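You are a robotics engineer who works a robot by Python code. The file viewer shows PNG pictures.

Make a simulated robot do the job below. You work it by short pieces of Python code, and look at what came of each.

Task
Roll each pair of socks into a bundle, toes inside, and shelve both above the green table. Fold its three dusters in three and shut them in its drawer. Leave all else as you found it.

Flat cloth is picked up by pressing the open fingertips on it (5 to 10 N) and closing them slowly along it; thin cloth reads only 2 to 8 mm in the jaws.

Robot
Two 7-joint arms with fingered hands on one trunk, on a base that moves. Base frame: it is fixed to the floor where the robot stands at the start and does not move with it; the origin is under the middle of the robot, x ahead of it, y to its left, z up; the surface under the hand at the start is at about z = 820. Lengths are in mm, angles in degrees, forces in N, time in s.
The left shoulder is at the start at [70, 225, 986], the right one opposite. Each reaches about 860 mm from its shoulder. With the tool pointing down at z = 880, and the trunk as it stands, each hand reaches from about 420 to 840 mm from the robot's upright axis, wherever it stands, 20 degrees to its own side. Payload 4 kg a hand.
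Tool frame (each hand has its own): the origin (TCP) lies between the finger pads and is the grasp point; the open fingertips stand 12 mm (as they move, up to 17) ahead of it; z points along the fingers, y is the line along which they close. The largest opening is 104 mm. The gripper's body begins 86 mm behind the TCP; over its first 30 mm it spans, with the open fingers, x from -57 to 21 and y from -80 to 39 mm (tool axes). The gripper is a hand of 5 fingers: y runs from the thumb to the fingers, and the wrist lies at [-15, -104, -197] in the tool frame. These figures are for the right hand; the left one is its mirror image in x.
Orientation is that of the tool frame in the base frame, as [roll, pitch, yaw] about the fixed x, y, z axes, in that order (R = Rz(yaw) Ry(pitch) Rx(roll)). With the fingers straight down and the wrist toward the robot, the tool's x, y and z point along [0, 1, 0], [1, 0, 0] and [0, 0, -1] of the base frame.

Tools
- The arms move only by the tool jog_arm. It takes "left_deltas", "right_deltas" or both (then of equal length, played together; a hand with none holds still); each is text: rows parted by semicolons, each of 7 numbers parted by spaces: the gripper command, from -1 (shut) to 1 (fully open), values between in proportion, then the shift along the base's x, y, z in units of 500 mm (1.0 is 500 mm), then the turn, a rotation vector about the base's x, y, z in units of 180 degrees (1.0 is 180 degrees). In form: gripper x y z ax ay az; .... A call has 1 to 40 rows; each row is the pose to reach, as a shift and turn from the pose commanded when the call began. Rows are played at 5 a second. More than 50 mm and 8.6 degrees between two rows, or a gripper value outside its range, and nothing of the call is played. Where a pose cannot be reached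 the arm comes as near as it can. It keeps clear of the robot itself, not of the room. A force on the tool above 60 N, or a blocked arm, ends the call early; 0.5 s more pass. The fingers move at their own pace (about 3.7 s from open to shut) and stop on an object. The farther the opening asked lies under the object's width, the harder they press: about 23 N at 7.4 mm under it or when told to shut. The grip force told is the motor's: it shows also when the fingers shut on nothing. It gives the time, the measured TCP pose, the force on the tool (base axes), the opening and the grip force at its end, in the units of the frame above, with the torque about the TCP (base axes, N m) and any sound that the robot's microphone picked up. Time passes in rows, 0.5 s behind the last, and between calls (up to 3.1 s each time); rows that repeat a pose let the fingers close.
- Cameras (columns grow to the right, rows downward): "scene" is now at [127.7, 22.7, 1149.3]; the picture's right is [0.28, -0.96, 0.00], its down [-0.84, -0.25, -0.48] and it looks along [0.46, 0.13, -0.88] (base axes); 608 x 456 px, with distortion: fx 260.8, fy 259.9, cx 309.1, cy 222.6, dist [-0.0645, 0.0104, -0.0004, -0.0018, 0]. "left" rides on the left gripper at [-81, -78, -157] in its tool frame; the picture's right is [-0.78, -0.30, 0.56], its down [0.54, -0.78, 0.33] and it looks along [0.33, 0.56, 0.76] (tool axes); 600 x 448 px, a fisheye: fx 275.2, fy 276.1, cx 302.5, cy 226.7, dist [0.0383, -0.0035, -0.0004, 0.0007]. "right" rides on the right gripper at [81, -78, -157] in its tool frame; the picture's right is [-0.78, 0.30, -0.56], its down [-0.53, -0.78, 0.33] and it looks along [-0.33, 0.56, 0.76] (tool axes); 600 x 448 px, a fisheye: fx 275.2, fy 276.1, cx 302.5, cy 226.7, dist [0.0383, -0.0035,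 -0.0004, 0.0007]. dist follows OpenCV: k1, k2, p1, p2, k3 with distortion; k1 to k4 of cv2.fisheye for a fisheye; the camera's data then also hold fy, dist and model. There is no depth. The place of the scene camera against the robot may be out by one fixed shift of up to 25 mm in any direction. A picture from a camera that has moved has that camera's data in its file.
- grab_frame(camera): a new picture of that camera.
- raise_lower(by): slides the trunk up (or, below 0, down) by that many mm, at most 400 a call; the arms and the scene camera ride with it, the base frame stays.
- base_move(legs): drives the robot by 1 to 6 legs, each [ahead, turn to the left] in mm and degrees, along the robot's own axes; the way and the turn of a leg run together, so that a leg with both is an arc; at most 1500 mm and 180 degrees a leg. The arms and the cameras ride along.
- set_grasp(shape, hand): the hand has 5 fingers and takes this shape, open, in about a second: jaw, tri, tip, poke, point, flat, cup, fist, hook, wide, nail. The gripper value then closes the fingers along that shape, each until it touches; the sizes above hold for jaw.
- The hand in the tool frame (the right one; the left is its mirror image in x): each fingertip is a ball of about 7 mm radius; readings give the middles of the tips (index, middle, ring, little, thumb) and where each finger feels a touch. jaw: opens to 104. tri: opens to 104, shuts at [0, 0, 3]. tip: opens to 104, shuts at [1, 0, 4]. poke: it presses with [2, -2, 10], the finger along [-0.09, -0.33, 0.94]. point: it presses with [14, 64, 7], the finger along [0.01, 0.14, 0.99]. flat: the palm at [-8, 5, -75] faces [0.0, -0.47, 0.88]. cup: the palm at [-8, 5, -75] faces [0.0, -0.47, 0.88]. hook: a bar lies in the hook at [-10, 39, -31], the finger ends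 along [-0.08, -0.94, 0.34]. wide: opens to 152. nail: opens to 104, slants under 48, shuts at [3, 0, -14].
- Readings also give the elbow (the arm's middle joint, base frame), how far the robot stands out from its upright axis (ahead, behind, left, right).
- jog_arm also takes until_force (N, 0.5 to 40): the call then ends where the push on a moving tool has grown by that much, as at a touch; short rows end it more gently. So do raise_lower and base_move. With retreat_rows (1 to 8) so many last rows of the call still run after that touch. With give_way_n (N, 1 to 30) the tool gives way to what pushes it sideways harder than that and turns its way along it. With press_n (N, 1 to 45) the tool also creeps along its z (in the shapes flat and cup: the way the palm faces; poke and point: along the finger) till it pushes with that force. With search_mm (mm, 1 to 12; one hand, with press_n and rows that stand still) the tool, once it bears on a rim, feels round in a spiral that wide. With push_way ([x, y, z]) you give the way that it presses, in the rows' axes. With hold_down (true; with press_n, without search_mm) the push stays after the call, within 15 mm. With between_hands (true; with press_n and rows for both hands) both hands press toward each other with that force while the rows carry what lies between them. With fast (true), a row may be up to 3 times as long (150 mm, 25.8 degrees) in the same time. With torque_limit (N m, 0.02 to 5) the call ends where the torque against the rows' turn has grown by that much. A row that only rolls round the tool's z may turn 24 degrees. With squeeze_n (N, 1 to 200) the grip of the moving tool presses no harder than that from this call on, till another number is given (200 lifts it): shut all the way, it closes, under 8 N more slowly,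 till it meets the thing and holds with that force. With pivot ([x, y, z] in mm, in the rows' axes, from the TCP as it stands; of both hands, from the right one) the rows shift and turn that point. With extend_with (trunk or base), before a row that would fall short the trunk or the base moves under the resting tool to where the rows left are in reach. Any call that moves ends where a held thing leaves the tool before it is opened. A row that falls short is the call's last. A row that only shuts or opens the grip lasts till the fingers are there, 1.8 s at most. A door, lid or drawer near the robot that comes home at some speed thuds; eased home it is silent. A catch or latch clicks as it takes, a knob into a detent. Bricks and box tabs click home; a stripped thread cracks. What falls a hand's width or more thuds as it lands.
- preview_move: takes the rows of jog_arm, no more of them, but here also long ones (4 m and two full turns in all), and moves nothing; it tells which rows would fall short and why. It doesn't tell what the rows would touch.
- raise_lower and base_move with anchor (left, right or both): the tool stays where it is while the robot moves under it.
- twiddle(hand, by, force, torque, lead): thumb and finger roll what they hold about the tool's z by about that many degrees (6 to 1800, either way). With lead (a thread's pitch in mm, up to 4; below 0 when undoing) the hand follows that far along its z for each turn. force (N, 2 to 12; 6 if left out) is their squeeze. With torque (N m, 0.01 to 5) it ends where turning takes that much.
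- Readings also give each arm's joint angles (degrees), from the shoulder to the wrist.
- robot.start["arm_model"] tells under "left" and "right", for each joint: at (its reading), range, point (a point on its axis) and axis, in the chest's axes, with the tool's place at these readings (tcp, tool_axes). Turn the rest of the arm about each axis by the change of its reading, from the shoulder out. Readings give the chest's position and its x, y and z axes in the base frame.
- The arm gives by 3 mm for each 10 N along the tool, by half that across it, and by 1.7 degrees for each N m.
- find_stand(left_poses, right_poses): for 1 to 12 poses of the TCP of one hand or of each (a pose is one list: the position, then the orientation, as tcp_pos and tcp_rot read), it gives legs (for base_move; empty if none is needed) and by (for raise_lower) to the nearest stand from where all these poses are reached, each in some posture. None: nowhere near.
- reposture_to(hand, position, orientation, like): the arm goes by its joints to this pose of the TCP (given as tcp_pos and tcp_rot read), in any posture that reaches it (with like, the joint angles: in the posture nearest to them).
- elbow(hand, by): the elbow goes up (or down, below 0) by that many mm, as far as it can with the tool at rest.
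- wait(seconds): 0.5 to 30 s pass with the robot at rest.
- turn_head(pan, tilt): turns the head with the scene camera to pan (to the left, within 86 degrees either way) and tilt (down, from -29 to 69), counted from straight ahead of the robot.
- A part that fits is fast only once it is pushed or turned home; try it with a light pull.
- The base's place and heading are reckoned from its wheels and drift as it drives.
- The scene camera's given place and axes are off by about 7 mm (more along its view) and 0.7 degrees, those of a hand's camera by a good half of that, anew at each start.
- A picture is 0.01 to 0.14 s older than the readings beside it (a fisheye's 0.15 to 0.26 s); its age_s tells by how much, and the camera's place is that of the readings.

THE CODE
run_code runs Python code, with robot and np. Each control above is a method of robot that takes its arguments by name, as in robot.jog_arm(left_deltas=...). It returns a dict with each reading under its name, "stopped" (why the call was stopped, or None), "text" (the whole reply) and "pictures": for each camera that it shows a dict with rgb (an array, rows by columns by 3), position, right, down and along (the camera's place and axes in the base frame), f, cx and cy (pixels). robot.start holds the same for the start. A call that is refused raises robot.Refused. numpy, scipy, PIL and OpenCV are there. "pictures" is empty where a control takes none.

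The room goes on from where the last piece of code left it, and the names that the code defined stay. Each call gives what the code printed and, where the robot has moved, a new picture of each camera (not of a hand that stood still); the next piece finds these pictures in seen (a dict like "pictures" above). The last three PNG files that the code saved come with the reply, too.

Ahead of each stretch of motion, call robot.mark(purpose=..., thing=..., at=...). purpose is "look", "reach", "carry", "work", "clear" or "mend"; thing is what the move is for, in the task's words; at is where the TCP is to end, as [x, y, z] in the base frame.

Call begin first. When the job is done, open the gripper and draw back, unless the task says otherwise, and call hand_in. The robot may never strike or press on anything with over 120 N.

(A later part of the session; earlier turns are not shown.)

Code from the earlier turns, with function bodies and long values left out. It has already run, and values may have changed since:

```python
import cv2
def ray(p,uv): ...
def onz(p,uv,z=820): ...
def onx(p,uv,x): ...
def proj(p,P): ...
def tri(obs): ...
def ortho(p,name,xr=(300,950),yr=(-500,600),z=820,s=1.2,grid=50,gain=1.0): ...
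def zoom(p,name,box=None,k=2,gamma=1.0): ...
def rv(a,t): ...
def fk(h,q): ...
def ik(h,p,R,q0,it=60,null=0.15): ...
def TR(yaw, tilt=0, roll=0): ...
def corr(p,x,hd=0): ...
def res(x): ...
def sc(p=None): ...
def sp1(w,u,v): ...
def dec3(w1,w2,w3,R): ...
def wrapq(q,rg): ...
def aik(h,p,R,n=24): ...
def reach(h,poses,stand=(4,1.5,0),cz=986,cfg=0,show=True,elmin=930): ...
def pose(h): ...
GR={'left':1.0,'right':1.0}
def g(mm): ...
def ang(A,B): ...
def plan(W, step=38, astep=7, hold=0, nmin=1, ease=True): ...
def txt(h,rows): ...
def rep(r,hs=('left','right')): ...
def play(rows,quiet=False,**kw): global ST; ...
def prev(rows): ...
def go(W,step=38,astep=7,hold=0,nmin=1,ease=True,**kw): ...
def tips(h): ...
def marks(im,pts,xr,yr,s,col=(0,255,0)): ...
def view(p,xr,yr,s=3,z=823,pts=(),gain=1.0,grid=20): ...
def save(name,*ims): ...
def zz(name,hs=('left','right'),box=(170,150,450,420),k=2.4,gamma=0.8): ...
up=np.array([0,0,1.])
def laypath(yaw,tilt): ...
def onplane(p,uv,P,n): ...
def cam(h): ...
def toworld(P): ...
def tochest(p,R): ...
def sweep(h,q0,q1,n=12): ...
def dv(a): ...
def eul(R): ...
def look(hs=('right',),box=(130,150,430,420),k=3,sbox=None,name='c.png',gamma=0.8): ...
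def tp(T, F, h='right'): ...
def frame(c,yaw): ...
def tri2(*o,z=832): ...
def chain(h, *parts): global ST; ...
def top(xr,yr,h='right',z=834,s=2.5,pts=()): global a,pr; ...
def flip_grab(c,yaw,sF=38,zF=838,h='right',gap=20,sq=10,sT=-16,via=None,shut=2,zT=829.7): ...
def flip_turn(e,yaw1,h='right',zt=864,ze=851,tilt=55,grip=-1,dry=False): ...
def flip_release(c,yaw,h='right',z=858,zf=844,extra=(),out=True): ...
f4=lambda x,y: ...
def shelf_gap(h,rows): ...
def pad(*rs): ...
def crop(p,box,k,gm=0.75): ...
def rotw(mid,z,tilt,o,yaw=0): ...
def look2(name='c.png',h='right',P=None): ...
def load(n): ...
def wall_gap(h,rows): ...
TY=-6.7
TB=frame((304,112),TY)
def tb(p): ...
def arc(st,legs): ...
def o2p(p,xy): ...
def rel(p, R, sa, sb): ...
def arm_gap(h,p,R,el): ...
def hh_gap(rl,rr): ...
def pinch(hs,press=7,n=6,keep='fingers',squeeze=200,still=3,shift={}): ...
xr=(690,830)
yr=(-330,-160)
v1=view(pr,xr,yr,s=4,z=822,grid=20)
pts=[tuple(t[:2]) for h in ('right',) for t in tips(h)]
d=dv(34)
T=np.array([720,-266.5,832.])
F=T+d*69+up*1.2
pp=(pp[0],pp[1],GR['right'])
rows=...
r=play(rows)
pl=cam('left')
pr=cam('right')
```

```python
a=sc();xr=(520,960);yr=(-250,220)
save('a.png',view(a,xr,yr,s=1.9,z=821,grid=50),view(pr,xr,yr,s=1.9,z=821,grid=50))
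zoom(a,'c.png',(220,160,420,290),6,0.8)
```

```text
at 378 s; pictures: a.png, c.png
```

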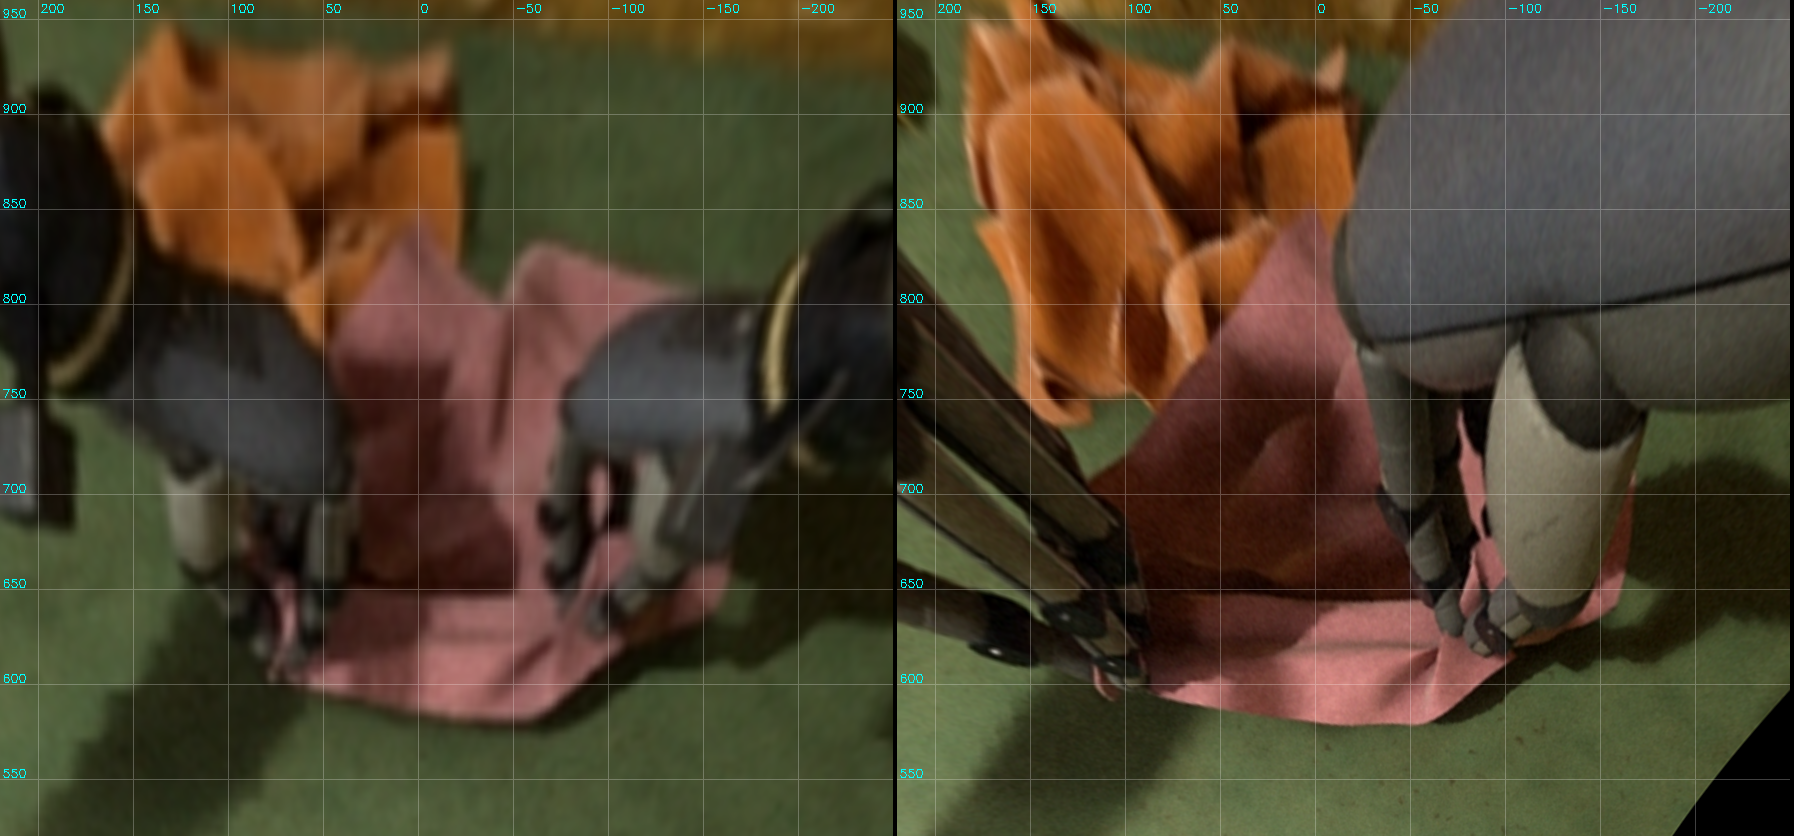

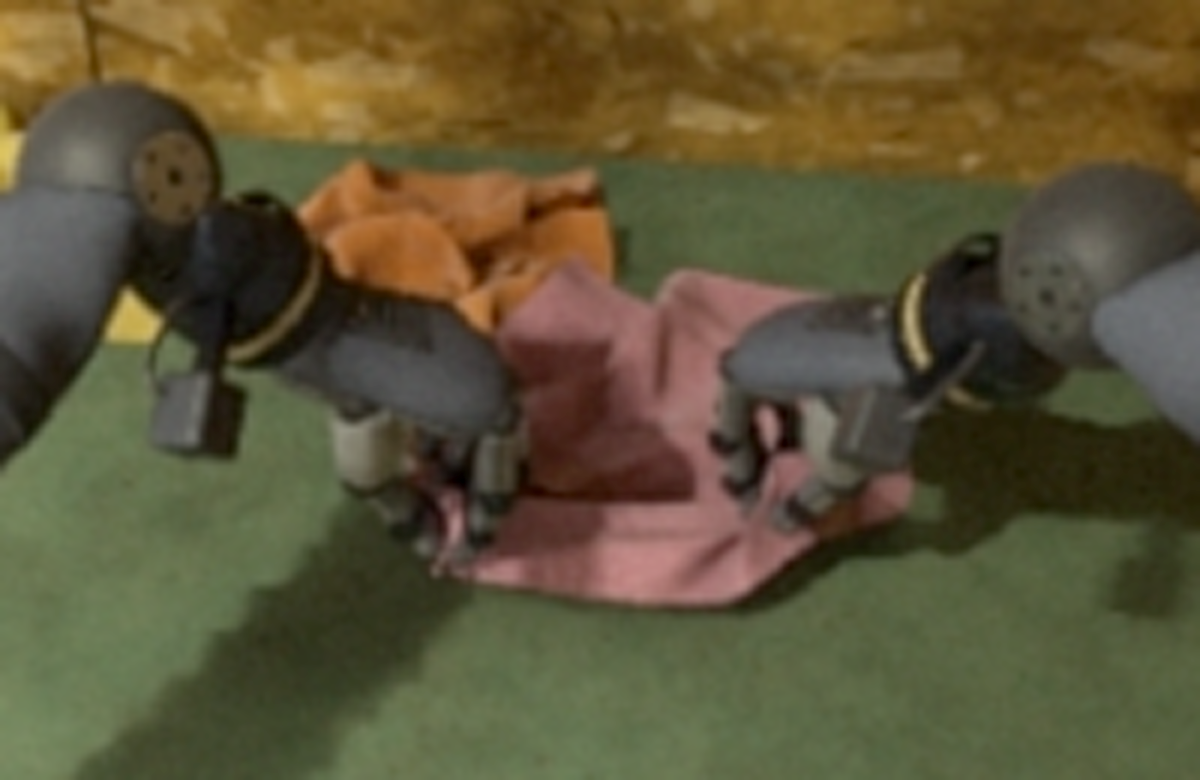

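```python
robot.mark(purpose='work',thing='pink duster',at=list(TB(215,1068,-222).round()))
print(tb(pose('left')[0]),tb(pose('right')[0]))
RL,RR=pose('left')[1],pose('right')[1]
W={'left':[(TB(265,980,-15),TR(-85),-1),(TB(212,1092,-62),TR(TY-82),-1)],'right':[(TB(285,962,-176),TR(40),-1),(TB(215,1068,-222),TR(TY+45),-1)]}
rows=plan(W,step=28,astep=5,hold=2);pv=prev(rows);print([(shelf_gap(h,rows[h])) for h in rows],hh_gap(rows['left'],rows['right']))
if 'every row' in pv['text']:
    r=play(rows)
    a=sc();pl=cam('left');pr=cam('right')
    zoom(a,'c.png',(200,100,500,340),4,0.8)
    save('b.png',crop(pl,(120,40,480,420),2.4),crop(pr,(90,20,450,420),2.4))
```

```text
[279.3  -3.5] [ 313.9 -159.1]
13 rows: every row is in reach
left fingertips at the last pose, as now bent (base frame): [[500.0, 15.0, 1088.0], [516.0, 18.0, 1089.0], [534.0, 25.0, 1092.0], [549.0, 23.0, 1105.0], [504.0, 26.0, 1093.0]]
right fingertips at the last pose, as now bent (base frame): [[497.0, -123.0, 1065.0], [506.0, -135.0, 1066.0], [512.0, -151.0, 1070.0], [522.0, -161.0, 1082.0], [487.0, -134.0, 1069.0]]
[112, 108] 74
t 380.8 stopped: None
  left [506.0, 26.2, 1092.7] [179.9, 0.0, 1.4] F [1.2, 2.5, -0.5] open 2.3 gf 23.4 q [ 68.  16. -36.  84.  77. -99. -28.]
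  right [490.5, -133.2, 1069.4] [180.0, 0.1, 128.4] F [0.0, 1.0, -1.6] open 7.2 gf 23.5 q [ 80.  44. -65. 103.  79. -73.  12.]
  > left_mean force: [1.19, 1.76, -1.49]
  > right_mean force: [0.38, 1.21, -1.31]
  > left joints allow a turn about the tool's z of: [80.0, -210.0]
  > right joints allow a turn about the tool's z of: [180.0, -160.0]
at 383 s; pictures: scene, right, left, c.png, b.png
```

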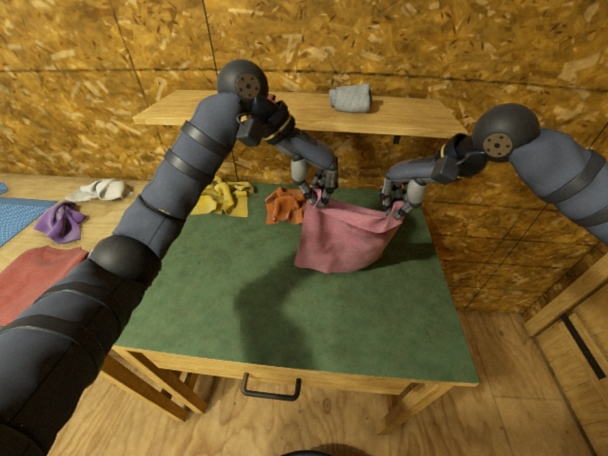

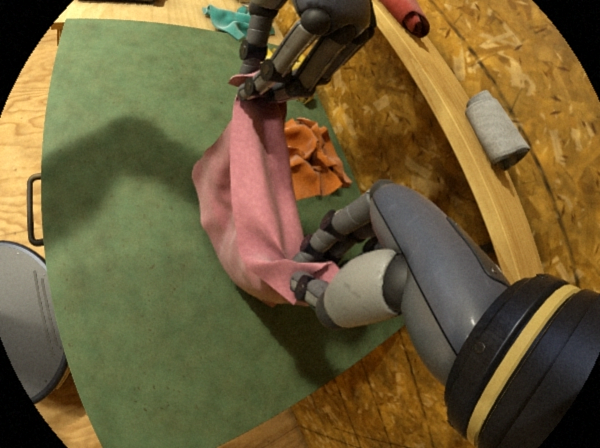

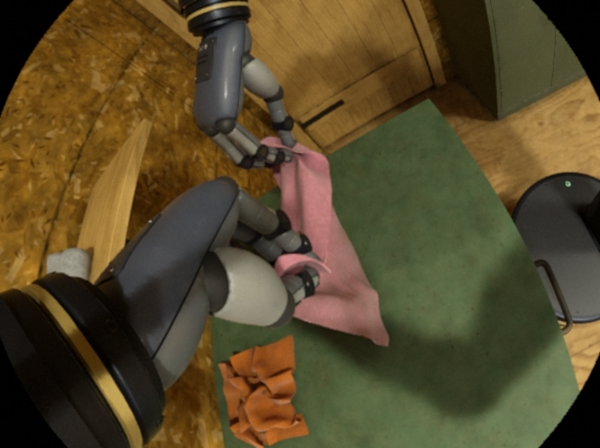

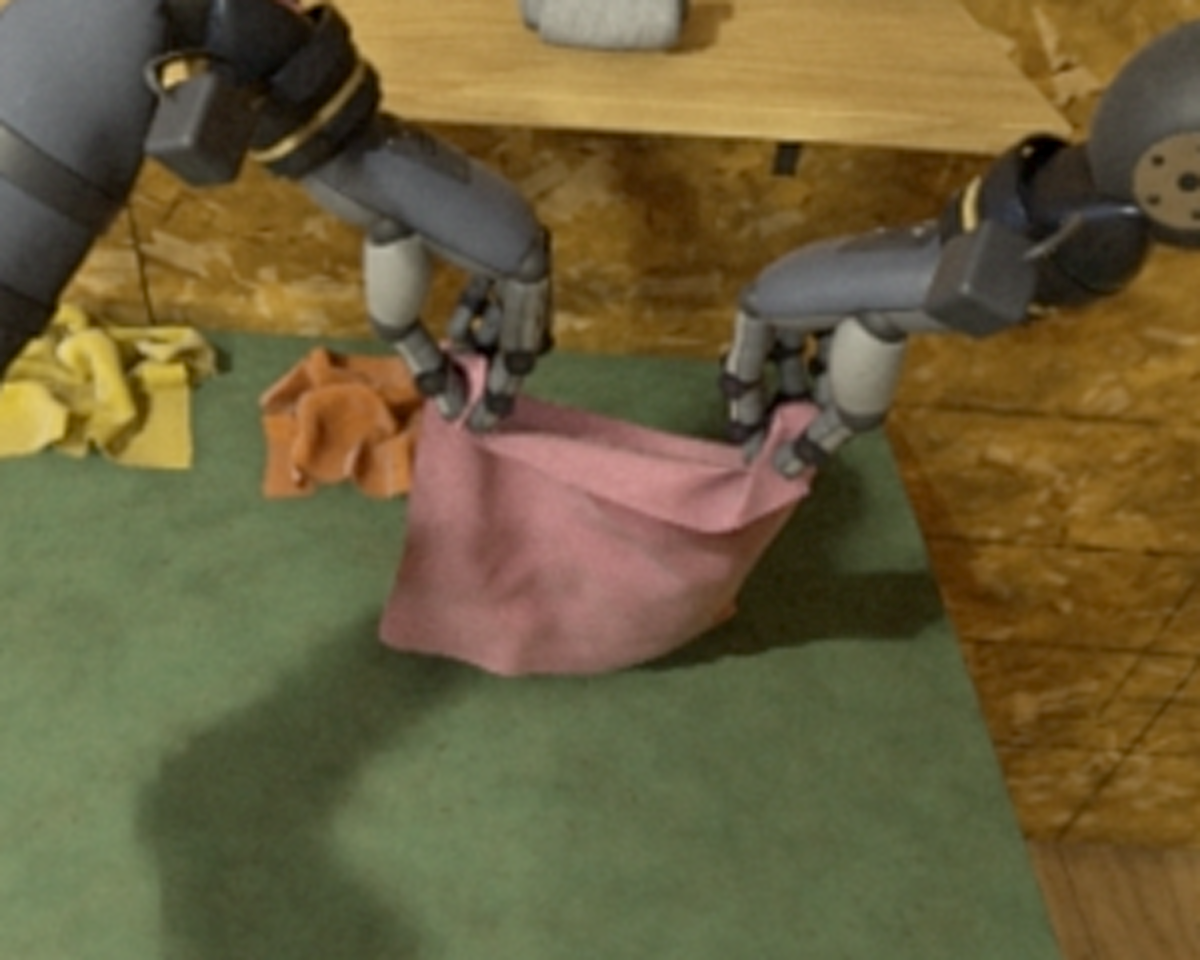

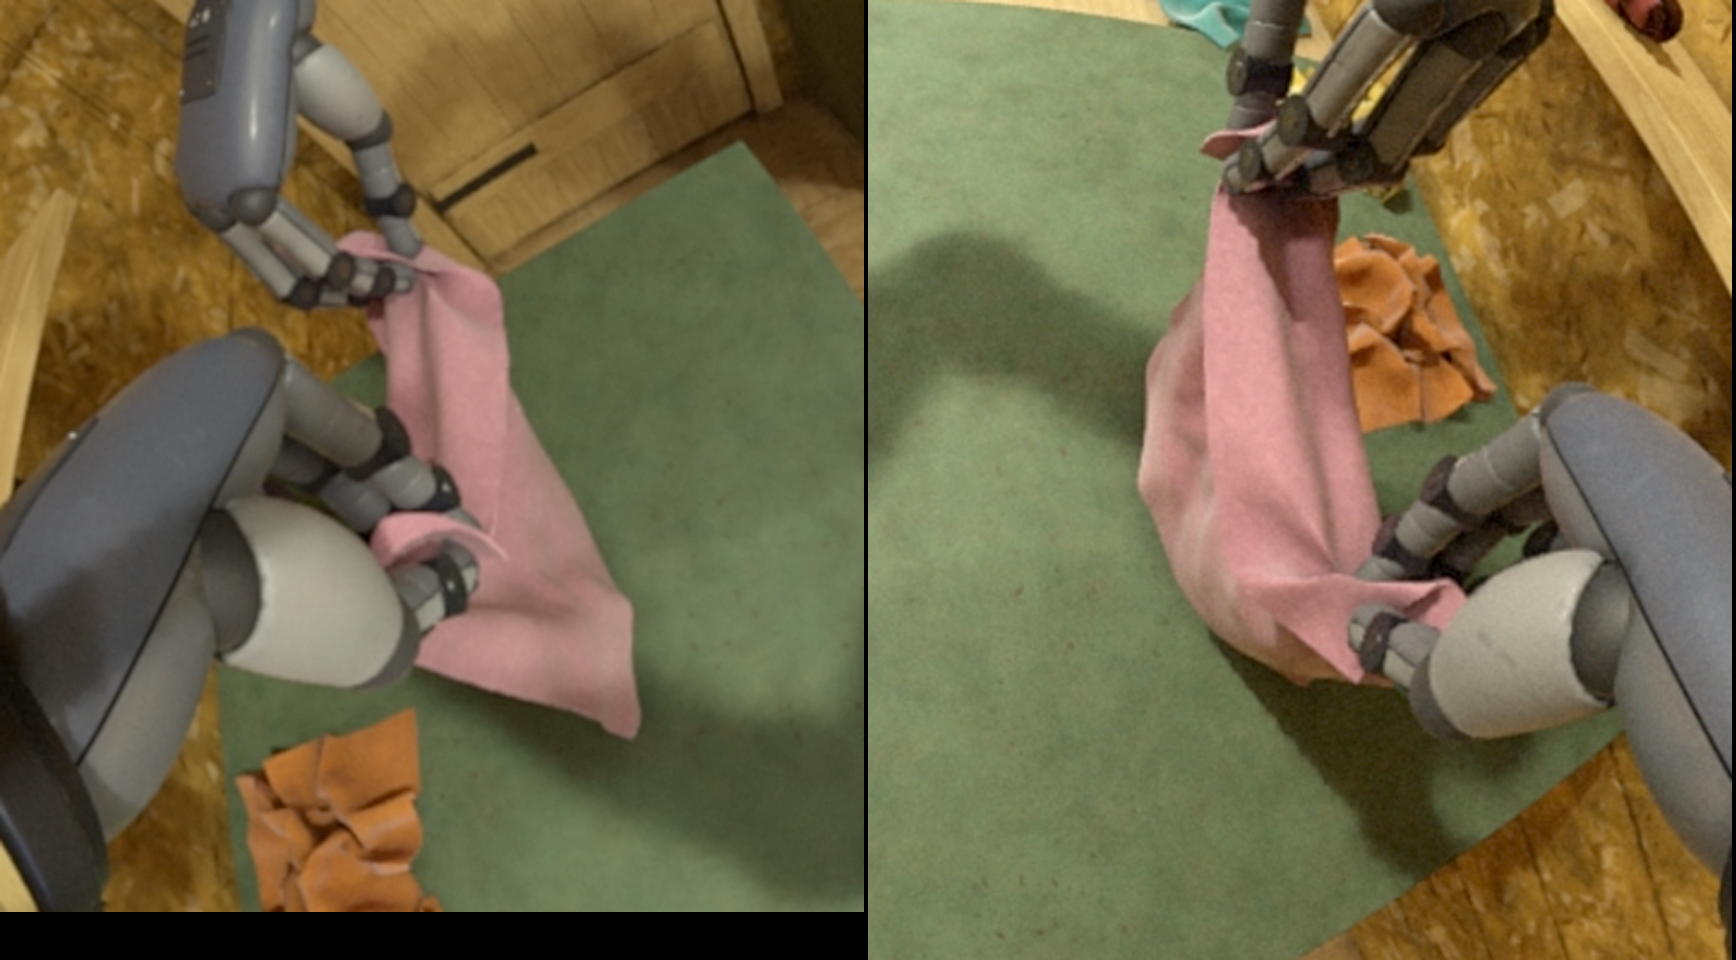

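```python
def cp(box,k,x,y): return (box[0]+x/k-0.5+0.5/k,box[1]+y/k-0.5+0.5/k)
S_=lambda x,y:(a,cp((200,100),4,x,y));L_=lambda x,y:(pl,cp((120,40),2.4,x,y));R_=lambda x,y:(pr,cp((90,20),2.4,x-868,y))
for nm,o in [('BL',[S_(383,641),L_(636,737)]),('BR',[S_(737,612),R_(1305,685)]),('Bmid',[S_(510,675),L_(632,603),R_(1140,487)]),('TRtip',[S_(810,488),R_(1358,682)]),('TLtip',[L_(508,560),R_(1203,150)]),('Tknee',[S_(735,533),L_(498,285),R_(1238,578)])]:
    X,e=tri(o);print(nm,X.round(),tb(X),e)
print(tb(pose('left')[0]),tb(pose('right')[0]))
```

```text
BL [535.  70. 880.] [234.8 -14.9] [3.9, 3.9]
BR [ 564. -169.  871.] [ 290.8 -248.4] [0.4, 0.4]
Bmid [522. -13. 852.] [231.2 -98.8] [6.1, 11.3, 6.2]
TRtip [ 486. -149. 1054.] [ 211.  -238.3] [0.2, 0.2]
TLtip [ 492.   27. 1082.] [196.6 -62.6] [3.1, 3.1]
Tknee [ 465. -106. 1044.] [ 185.7 -197.7] [2.5, 3.4, 3.0]
[210.6 -61.6] [ 213.8 -221.8]
at 383 s; pictures: none, as the robot has not moved
```

```python
robot.mark(purpose='work',thing='pink duster',at=list(TB(108,935,-222).round()))
W={'left':[(TB(172,1042,-62),None,-1),(TB(135,998,-62),None,-1),(TB(98,950,-62),None,-1)],
   'right':[(TB(174,1020,-222),None,-1),(TB(140,979,-222),None,-1),(TB(106,935,-222),None,-1)]}
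rows=plan(W,step=18,astep=5,hold=1);pv=prev(rows)
def tview(p,dr,lr,s=2.5,z=822,gain=1.0,grid=20,pts=()):
    # ortho picture in table axes: depth up, lateral to the left
    D,Lt=np.meshgrid(np.arange(dr[1],dr[0],-1/s),np.arange(lr[1],lr[0],-1/s),indexing='ij')
    P=np.array([304,112,z])+D[...,None]*dv(TY)+Lt[...,None]*dv(TY+90)
    uv=proj(p,P.reshape(-1,3)).reshape(D.shape+(2,)).astype(np.float32)
    im=cv2.remap(np.ascontiguousarray(p['rgb']),uv[...,0],uv[...,1],cv2.INTER_CUBIC)
    im=np.clip(im*gain,0,255).astype(np.uint8);ov=im.copy()
    for d in range(int(np.ceil(dr[0]/grid))*grid,int(dr[1]),grid):
        y=int((dr[1]-d)*s);cv2.line(ov,(0,y),(im.shape[1],y),(255,255,255),1)
    for l in range(int(np.ceil(lr[0]/grid))*grid,int(lr[1]),grid):
        x=int((lr[1]-l)*s);cv2.line(ov,(x,0),(x,im.shape[0]),(255,255,255),1)
    im=cv2.addWeighted(im,0.82,ov,0.18,0)
    for d in range(int(np.ceil(dr[0]/grid))*grid,int(dr[1]),grid): cv2.putText(im,str(d),(2,int((dr[1]-d)*s)-2),0,0.38,(0,255,255),1)
    for l in range(int(np.ceil(lr[0]/grid))*grid,int(lr[1]),grid): cv2.putText(im,str(l),(int((lr[1]-l)*s)+1,11),0,0.38,(0,255,255),1)
    for q in pts:
        d,l=tb(q);cv2.circle(im,(int((lr[1]-l)*s),int((dr[1]-d)*s)),int(7*s),(0,255,0),1)
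    return im
def shots(dr,lr,s=1.9,z=822,pts=()):
    global a,pl,pr
    a=sc();pl=cam('left');pr=cam('right')
    save('a.png',*[tview(p,dr,lr,s,z,pts=pts) for p in (pl,a,pr)])
    save('b.png',crop(pl,(120,60,480,420),2.4),crop(pr,(100,40,460,400),2.4))
    u,v=proj(a,TB(np.mean(dr),850,np.mean(lr)))[0].astype(int);u=np.clip(u,110,498);v=np.clip(v,80,376)
    zoom(a,'c.png',(u-110,v-80,u+110,v+80),5,0.85)
if 'every row' in pv['text']:
    r=play(rows);shots((40,300),(-300,20))
```

```text
13 rows: every row is in reach
left fingertips at the last pose, as now bent (base frame): [[388.0, 28.0, 946.0], [404.0, 31.0, 947.0], [422.0, 38.0, 950.0], [437.0, 36.0, 963.0], [392.0, 39.0, 951.0]]
right fingertips at the last pose, as now bent (base frame): [[390.0, -110.0, 931.0], [399.0, -123.0, 932.0], [405.0, -139.0, 935.0], [415.0, -149.0, 947.0], [380.0, -122.0, 935.0]]
t 386.6 stopped: None
  left [393.8, 38.6, 950.4] [179.8, 0.0, 1.4] F [1.1, 0.6, -3.5] open 2.3 gf 23.2 q [ 42.  26. -39. 113.  69. -89. -21.]
  right [383.4, -121.0, 934.9] [180.0, 0.1, 128.4] F [0.9, 0.1, 0.8] open 7.2 gf 23.1 q [ 63.  55. -72. 126.  58. -61.  27.]
  > left joints allow a turn about the tool's z of: [170.0, -80.0]
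  > right joints allow a turn about the tool's z of: [130.0, -200.0]
at 387 s; pictures: scene, right, left, a.png, b.png, c.png
```

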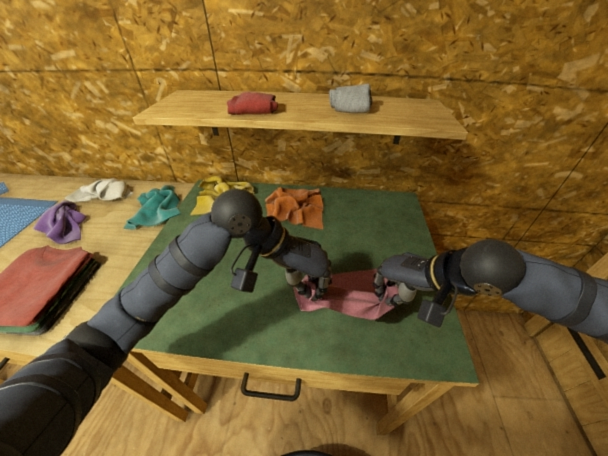

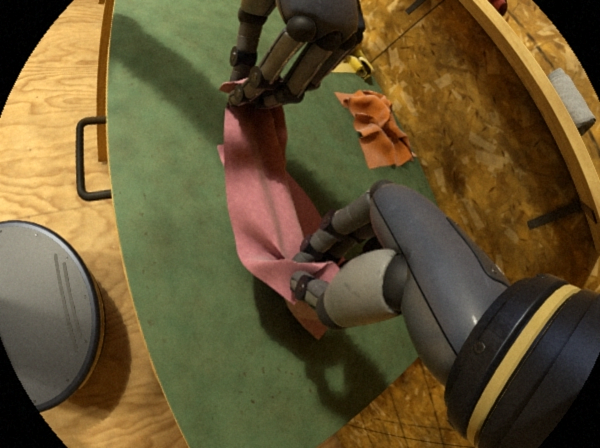

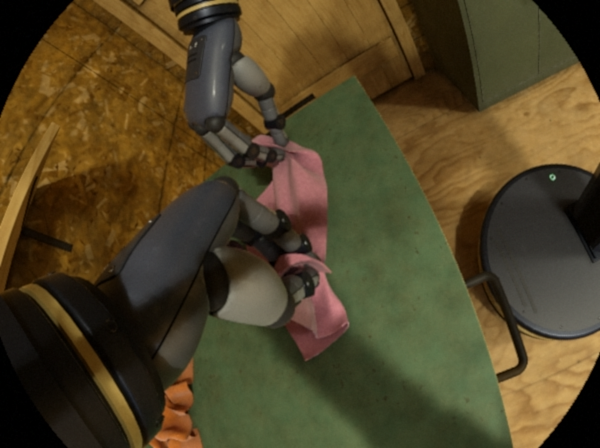

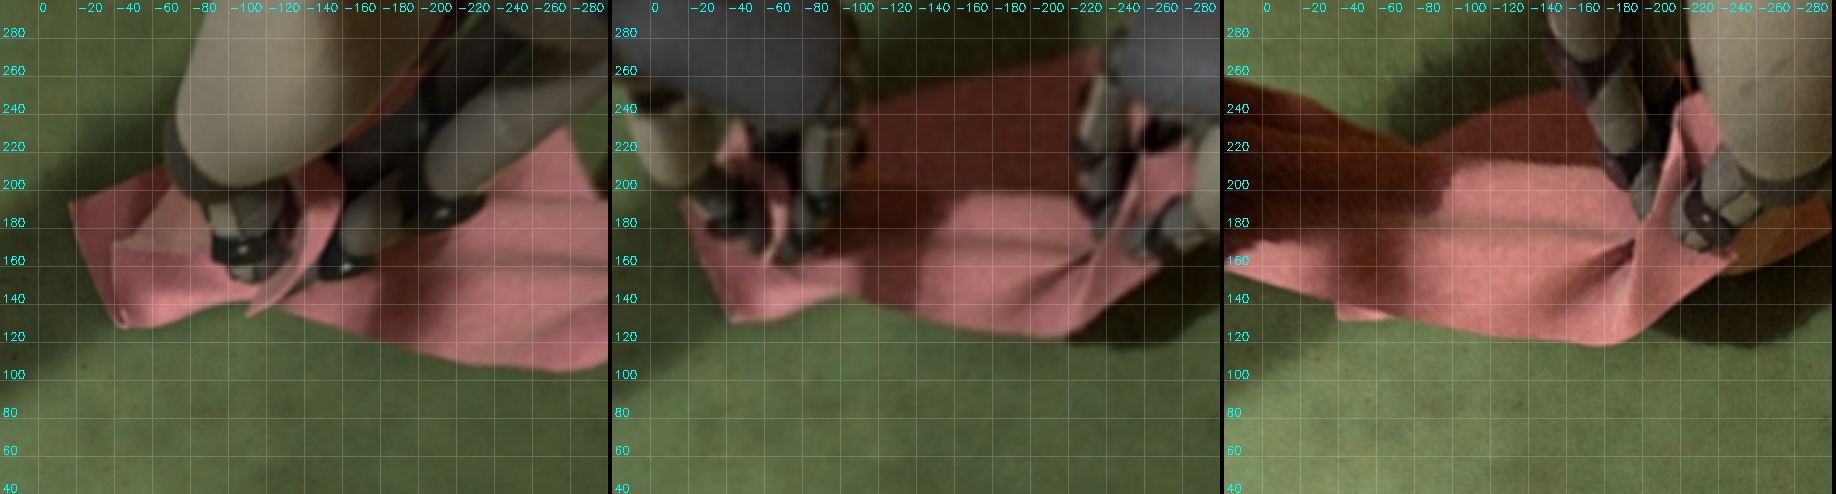

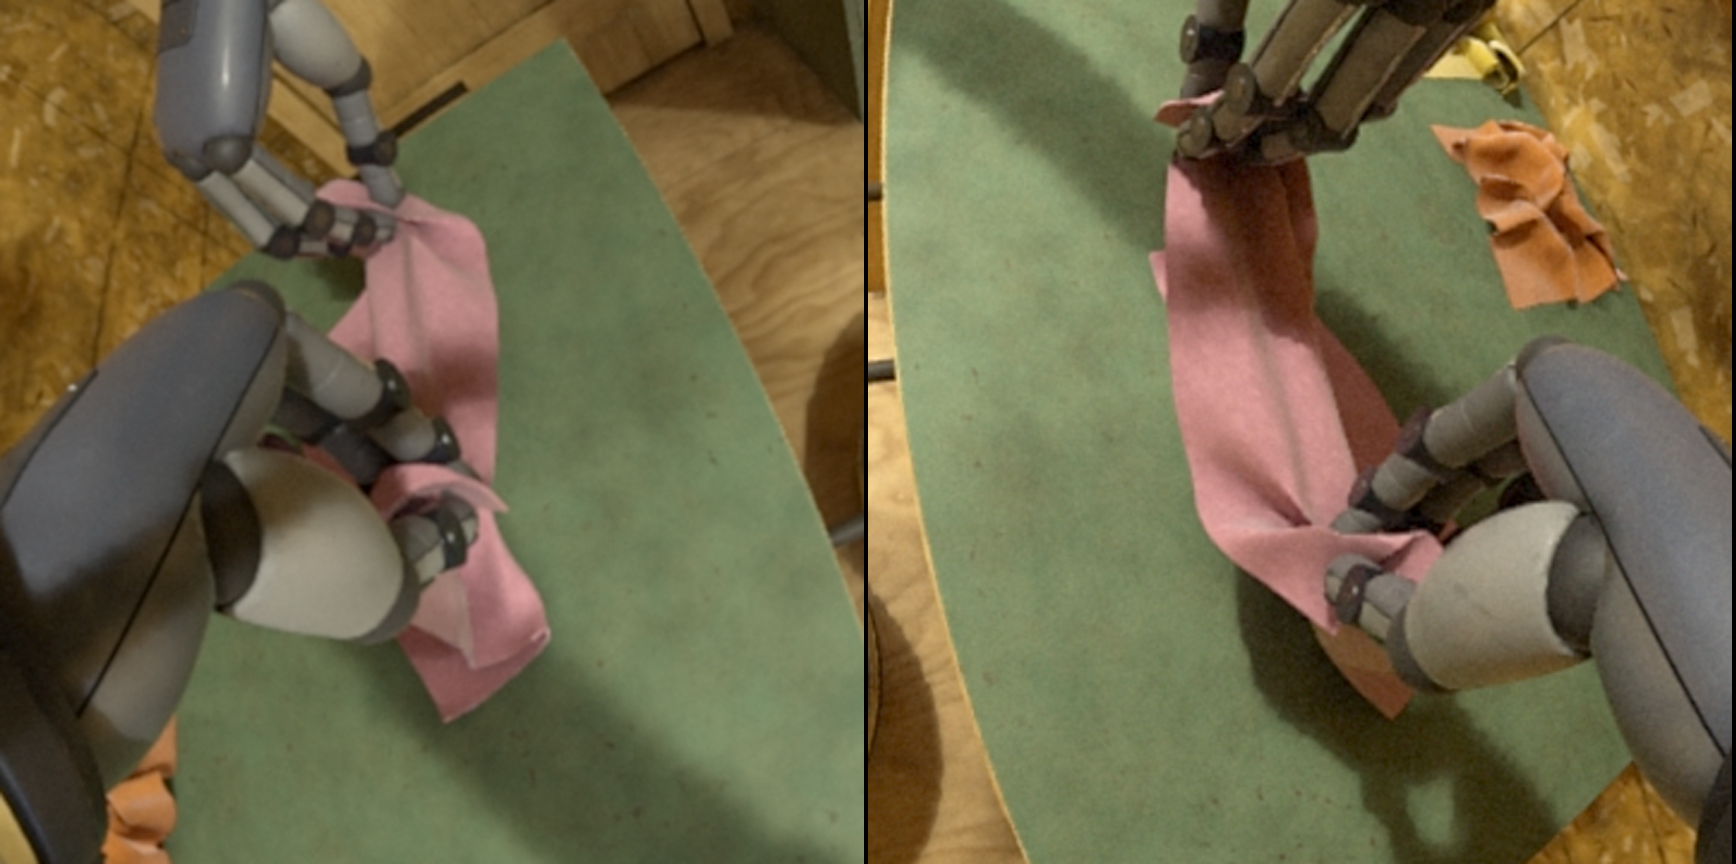

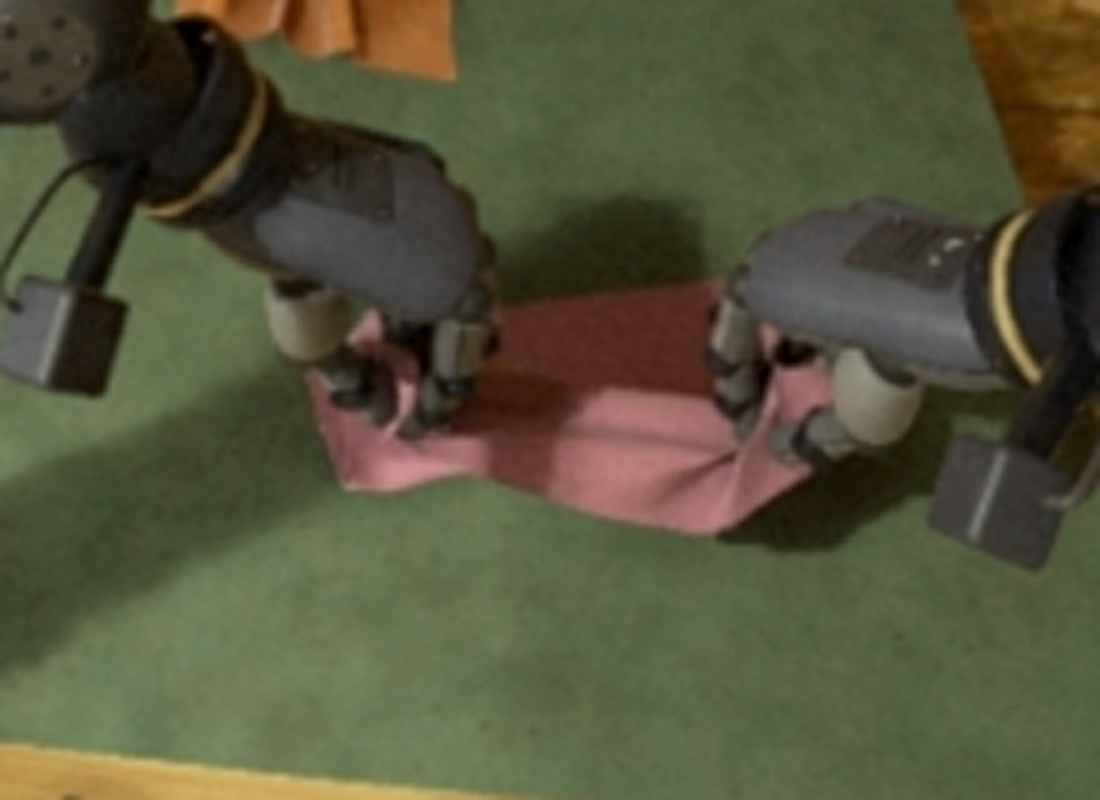

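```python
robot.mark(purpose='work',thing='pink duster',at=list(TB(21,935,-222).round()))
ST=robot.base_move(legs=[[-85,0]]);rep(ST);print(tb(ST['robot x, y, heading']),tb(pose('left')[0]),tb(pose('right')[0]))
shots((-20,260),(-300,20))
```

```text
t 388.3 stopped: None
  left [310.0, 49.2, 950.0] [179.9, 0.1, 1.5] F [1.2, 0.7, -0.6] open 2.3 gf 22.9 q [ 42.  26. -39. 113.  69. -89. -21.]
  right [299.6, -110.4, 934.3] [-179.9, 0.0, 128.5] F [0.2, 0.2, 0.0] open 7.2 gf 23.2 q [ 63.  55. -72. 126.  58. -61.  27.]
[-426.4 -102.3] [ 13.3 -61.7] [  21.6 -221.4]
at 388 s; pictures: scene, right, left, a.png, b.png, c.png
```

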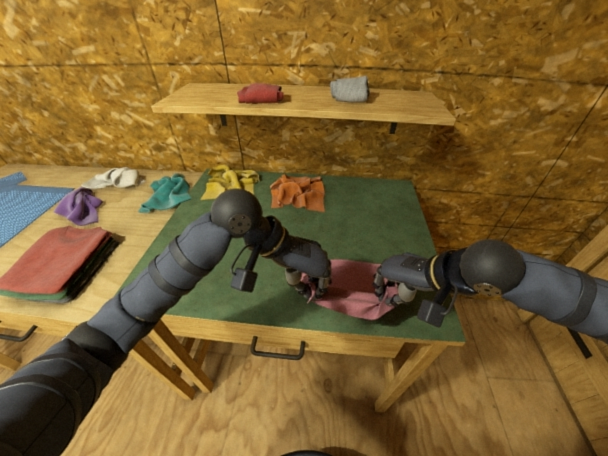

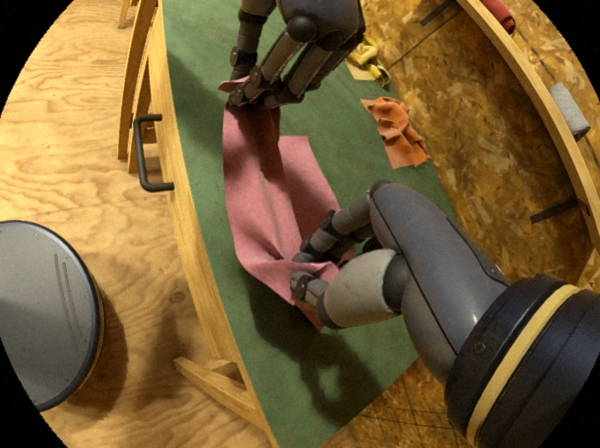

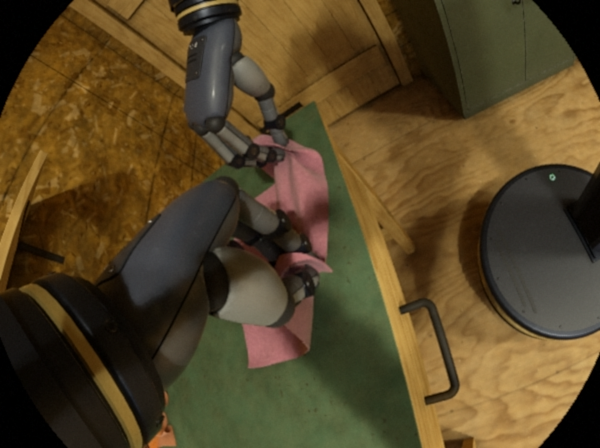

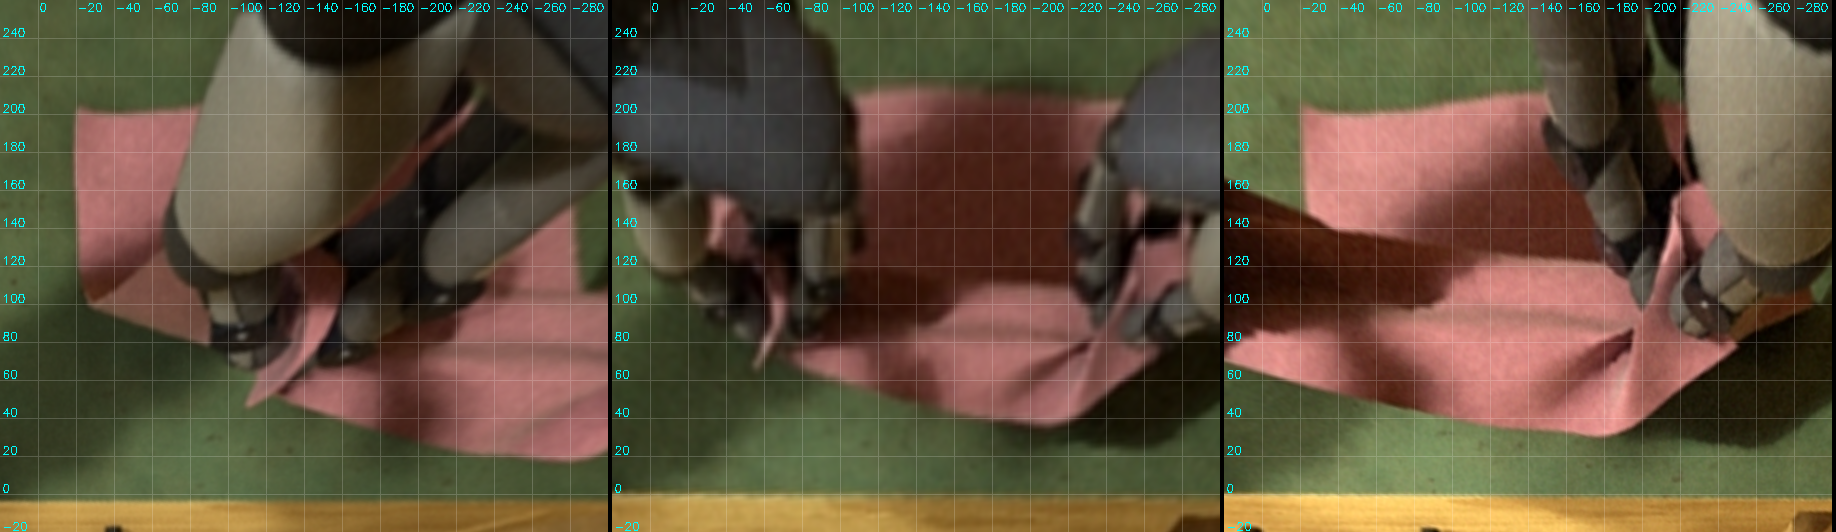

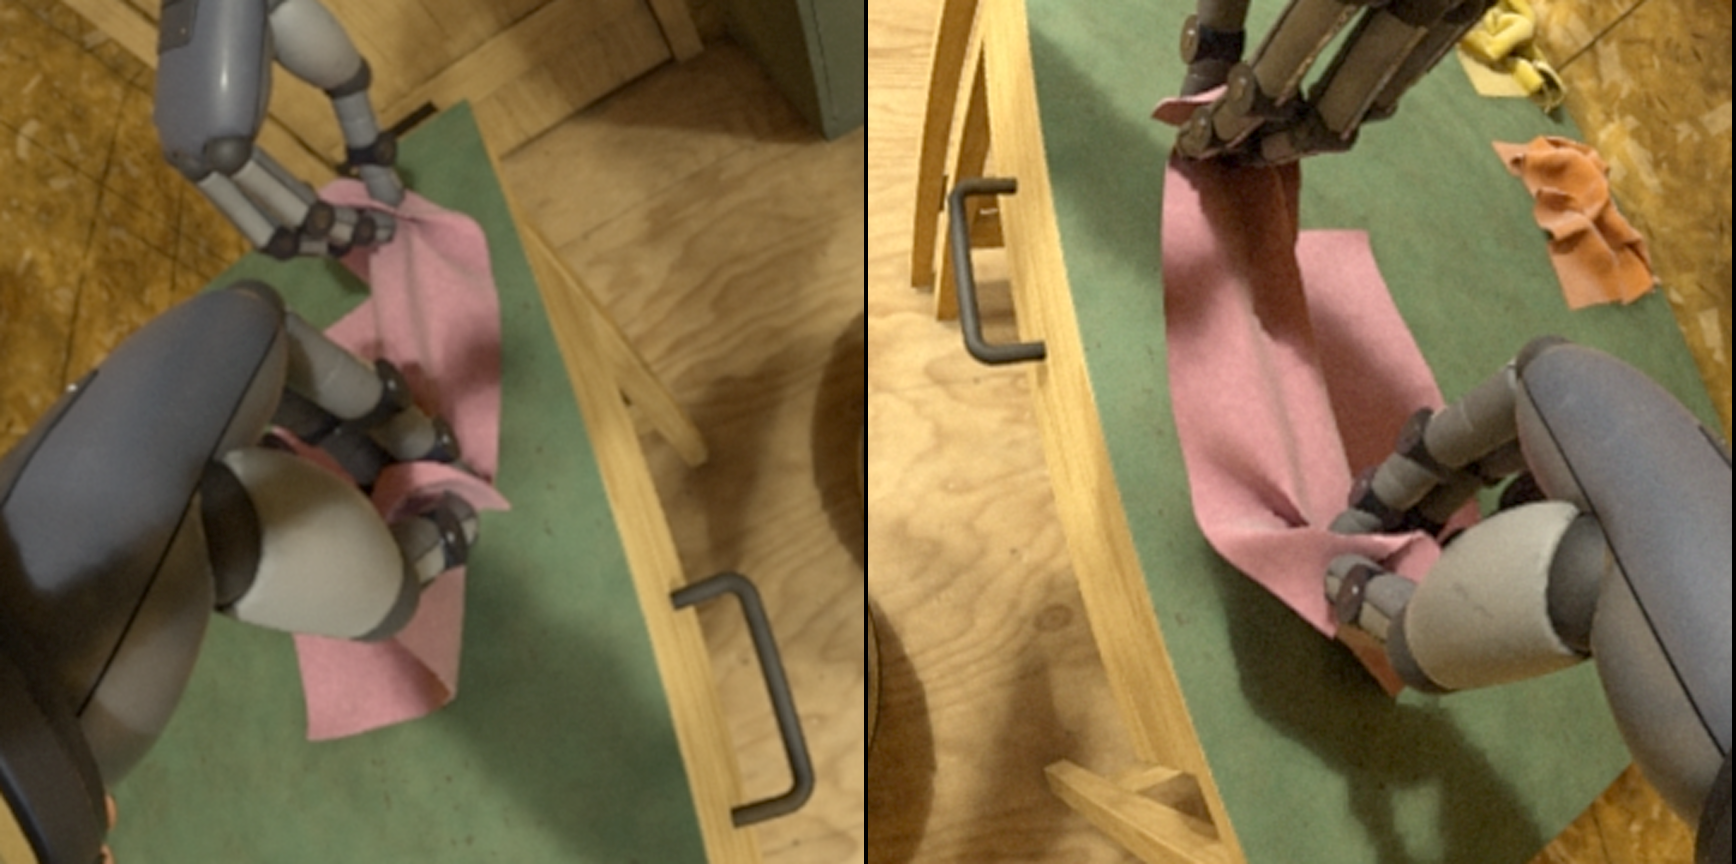

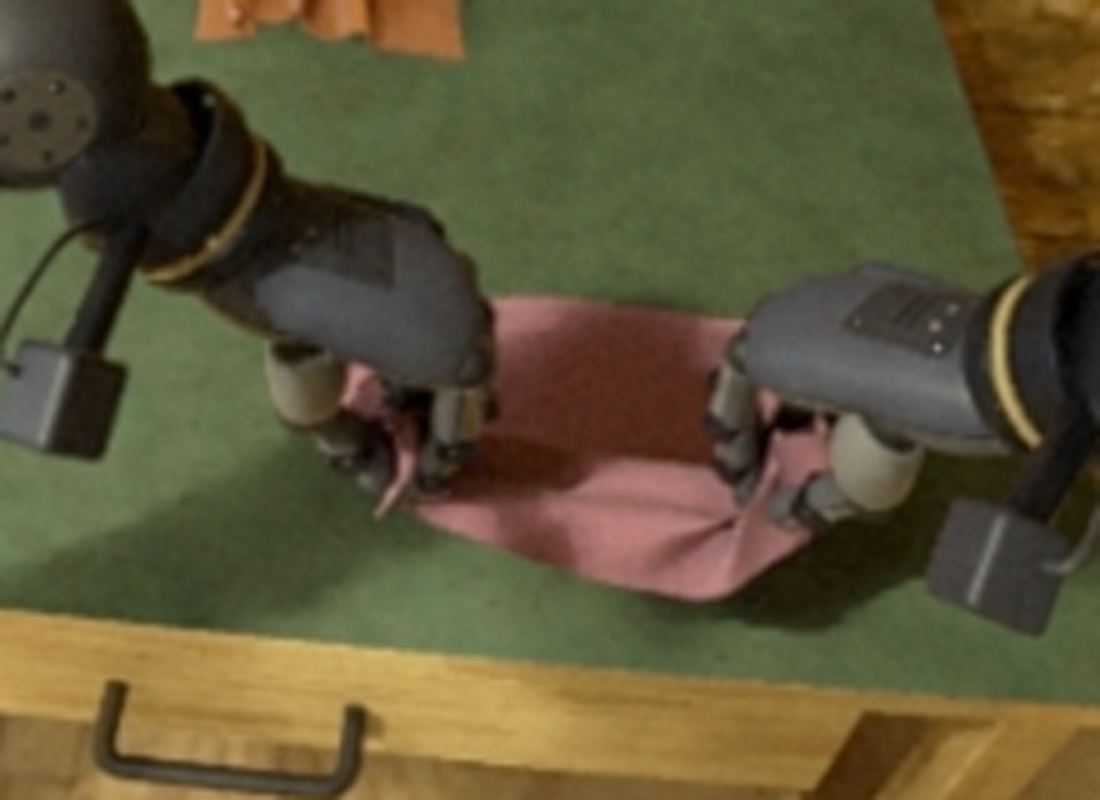

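```python
robot.mark(purpose='work',thing='pink duster',at=list(TB(186,868,-222).round()))
W={'left':[(TB(65,936,-62),None,-1),(TB(125,906,-62),None,-1),(TB(182,876,-62),None,-1)],
   'right':[(TB(72,924,-222),None,-1),(TB(131,896,-222),None,-1),(TB(186,868,-222),None,-1)]}
rows=plan(W,step=18,astep=5,hold=1)
r=play(rows);shots((40,280),(-300,20))
```

```text
t 391.4 stopped: None
  left [476.4, 29.6, 876.2] [179.9, 0.1, 1.5] F [0.5, -0.2, -0.6] open 2.3 gf 23.3 q [ 54.  13. -42.  64.  70. -79. -52.]
  right [461.8, -129.8, 868.5] [-179.9, 0.0, 128.5] F [-0.7, 1.0, 0.7] open 7.2 gf 23.8 q [ 64.  37. -74.  85.  70. -51.  -0.]
  > left joints allow a turn about the tool's z of: [40.0, -150.0]
  > right joints allow a turn about the tool's z of: [170.0, -80.0]
at 392 s; pictures: scene, right, left, a.png, b.png, c.png
```

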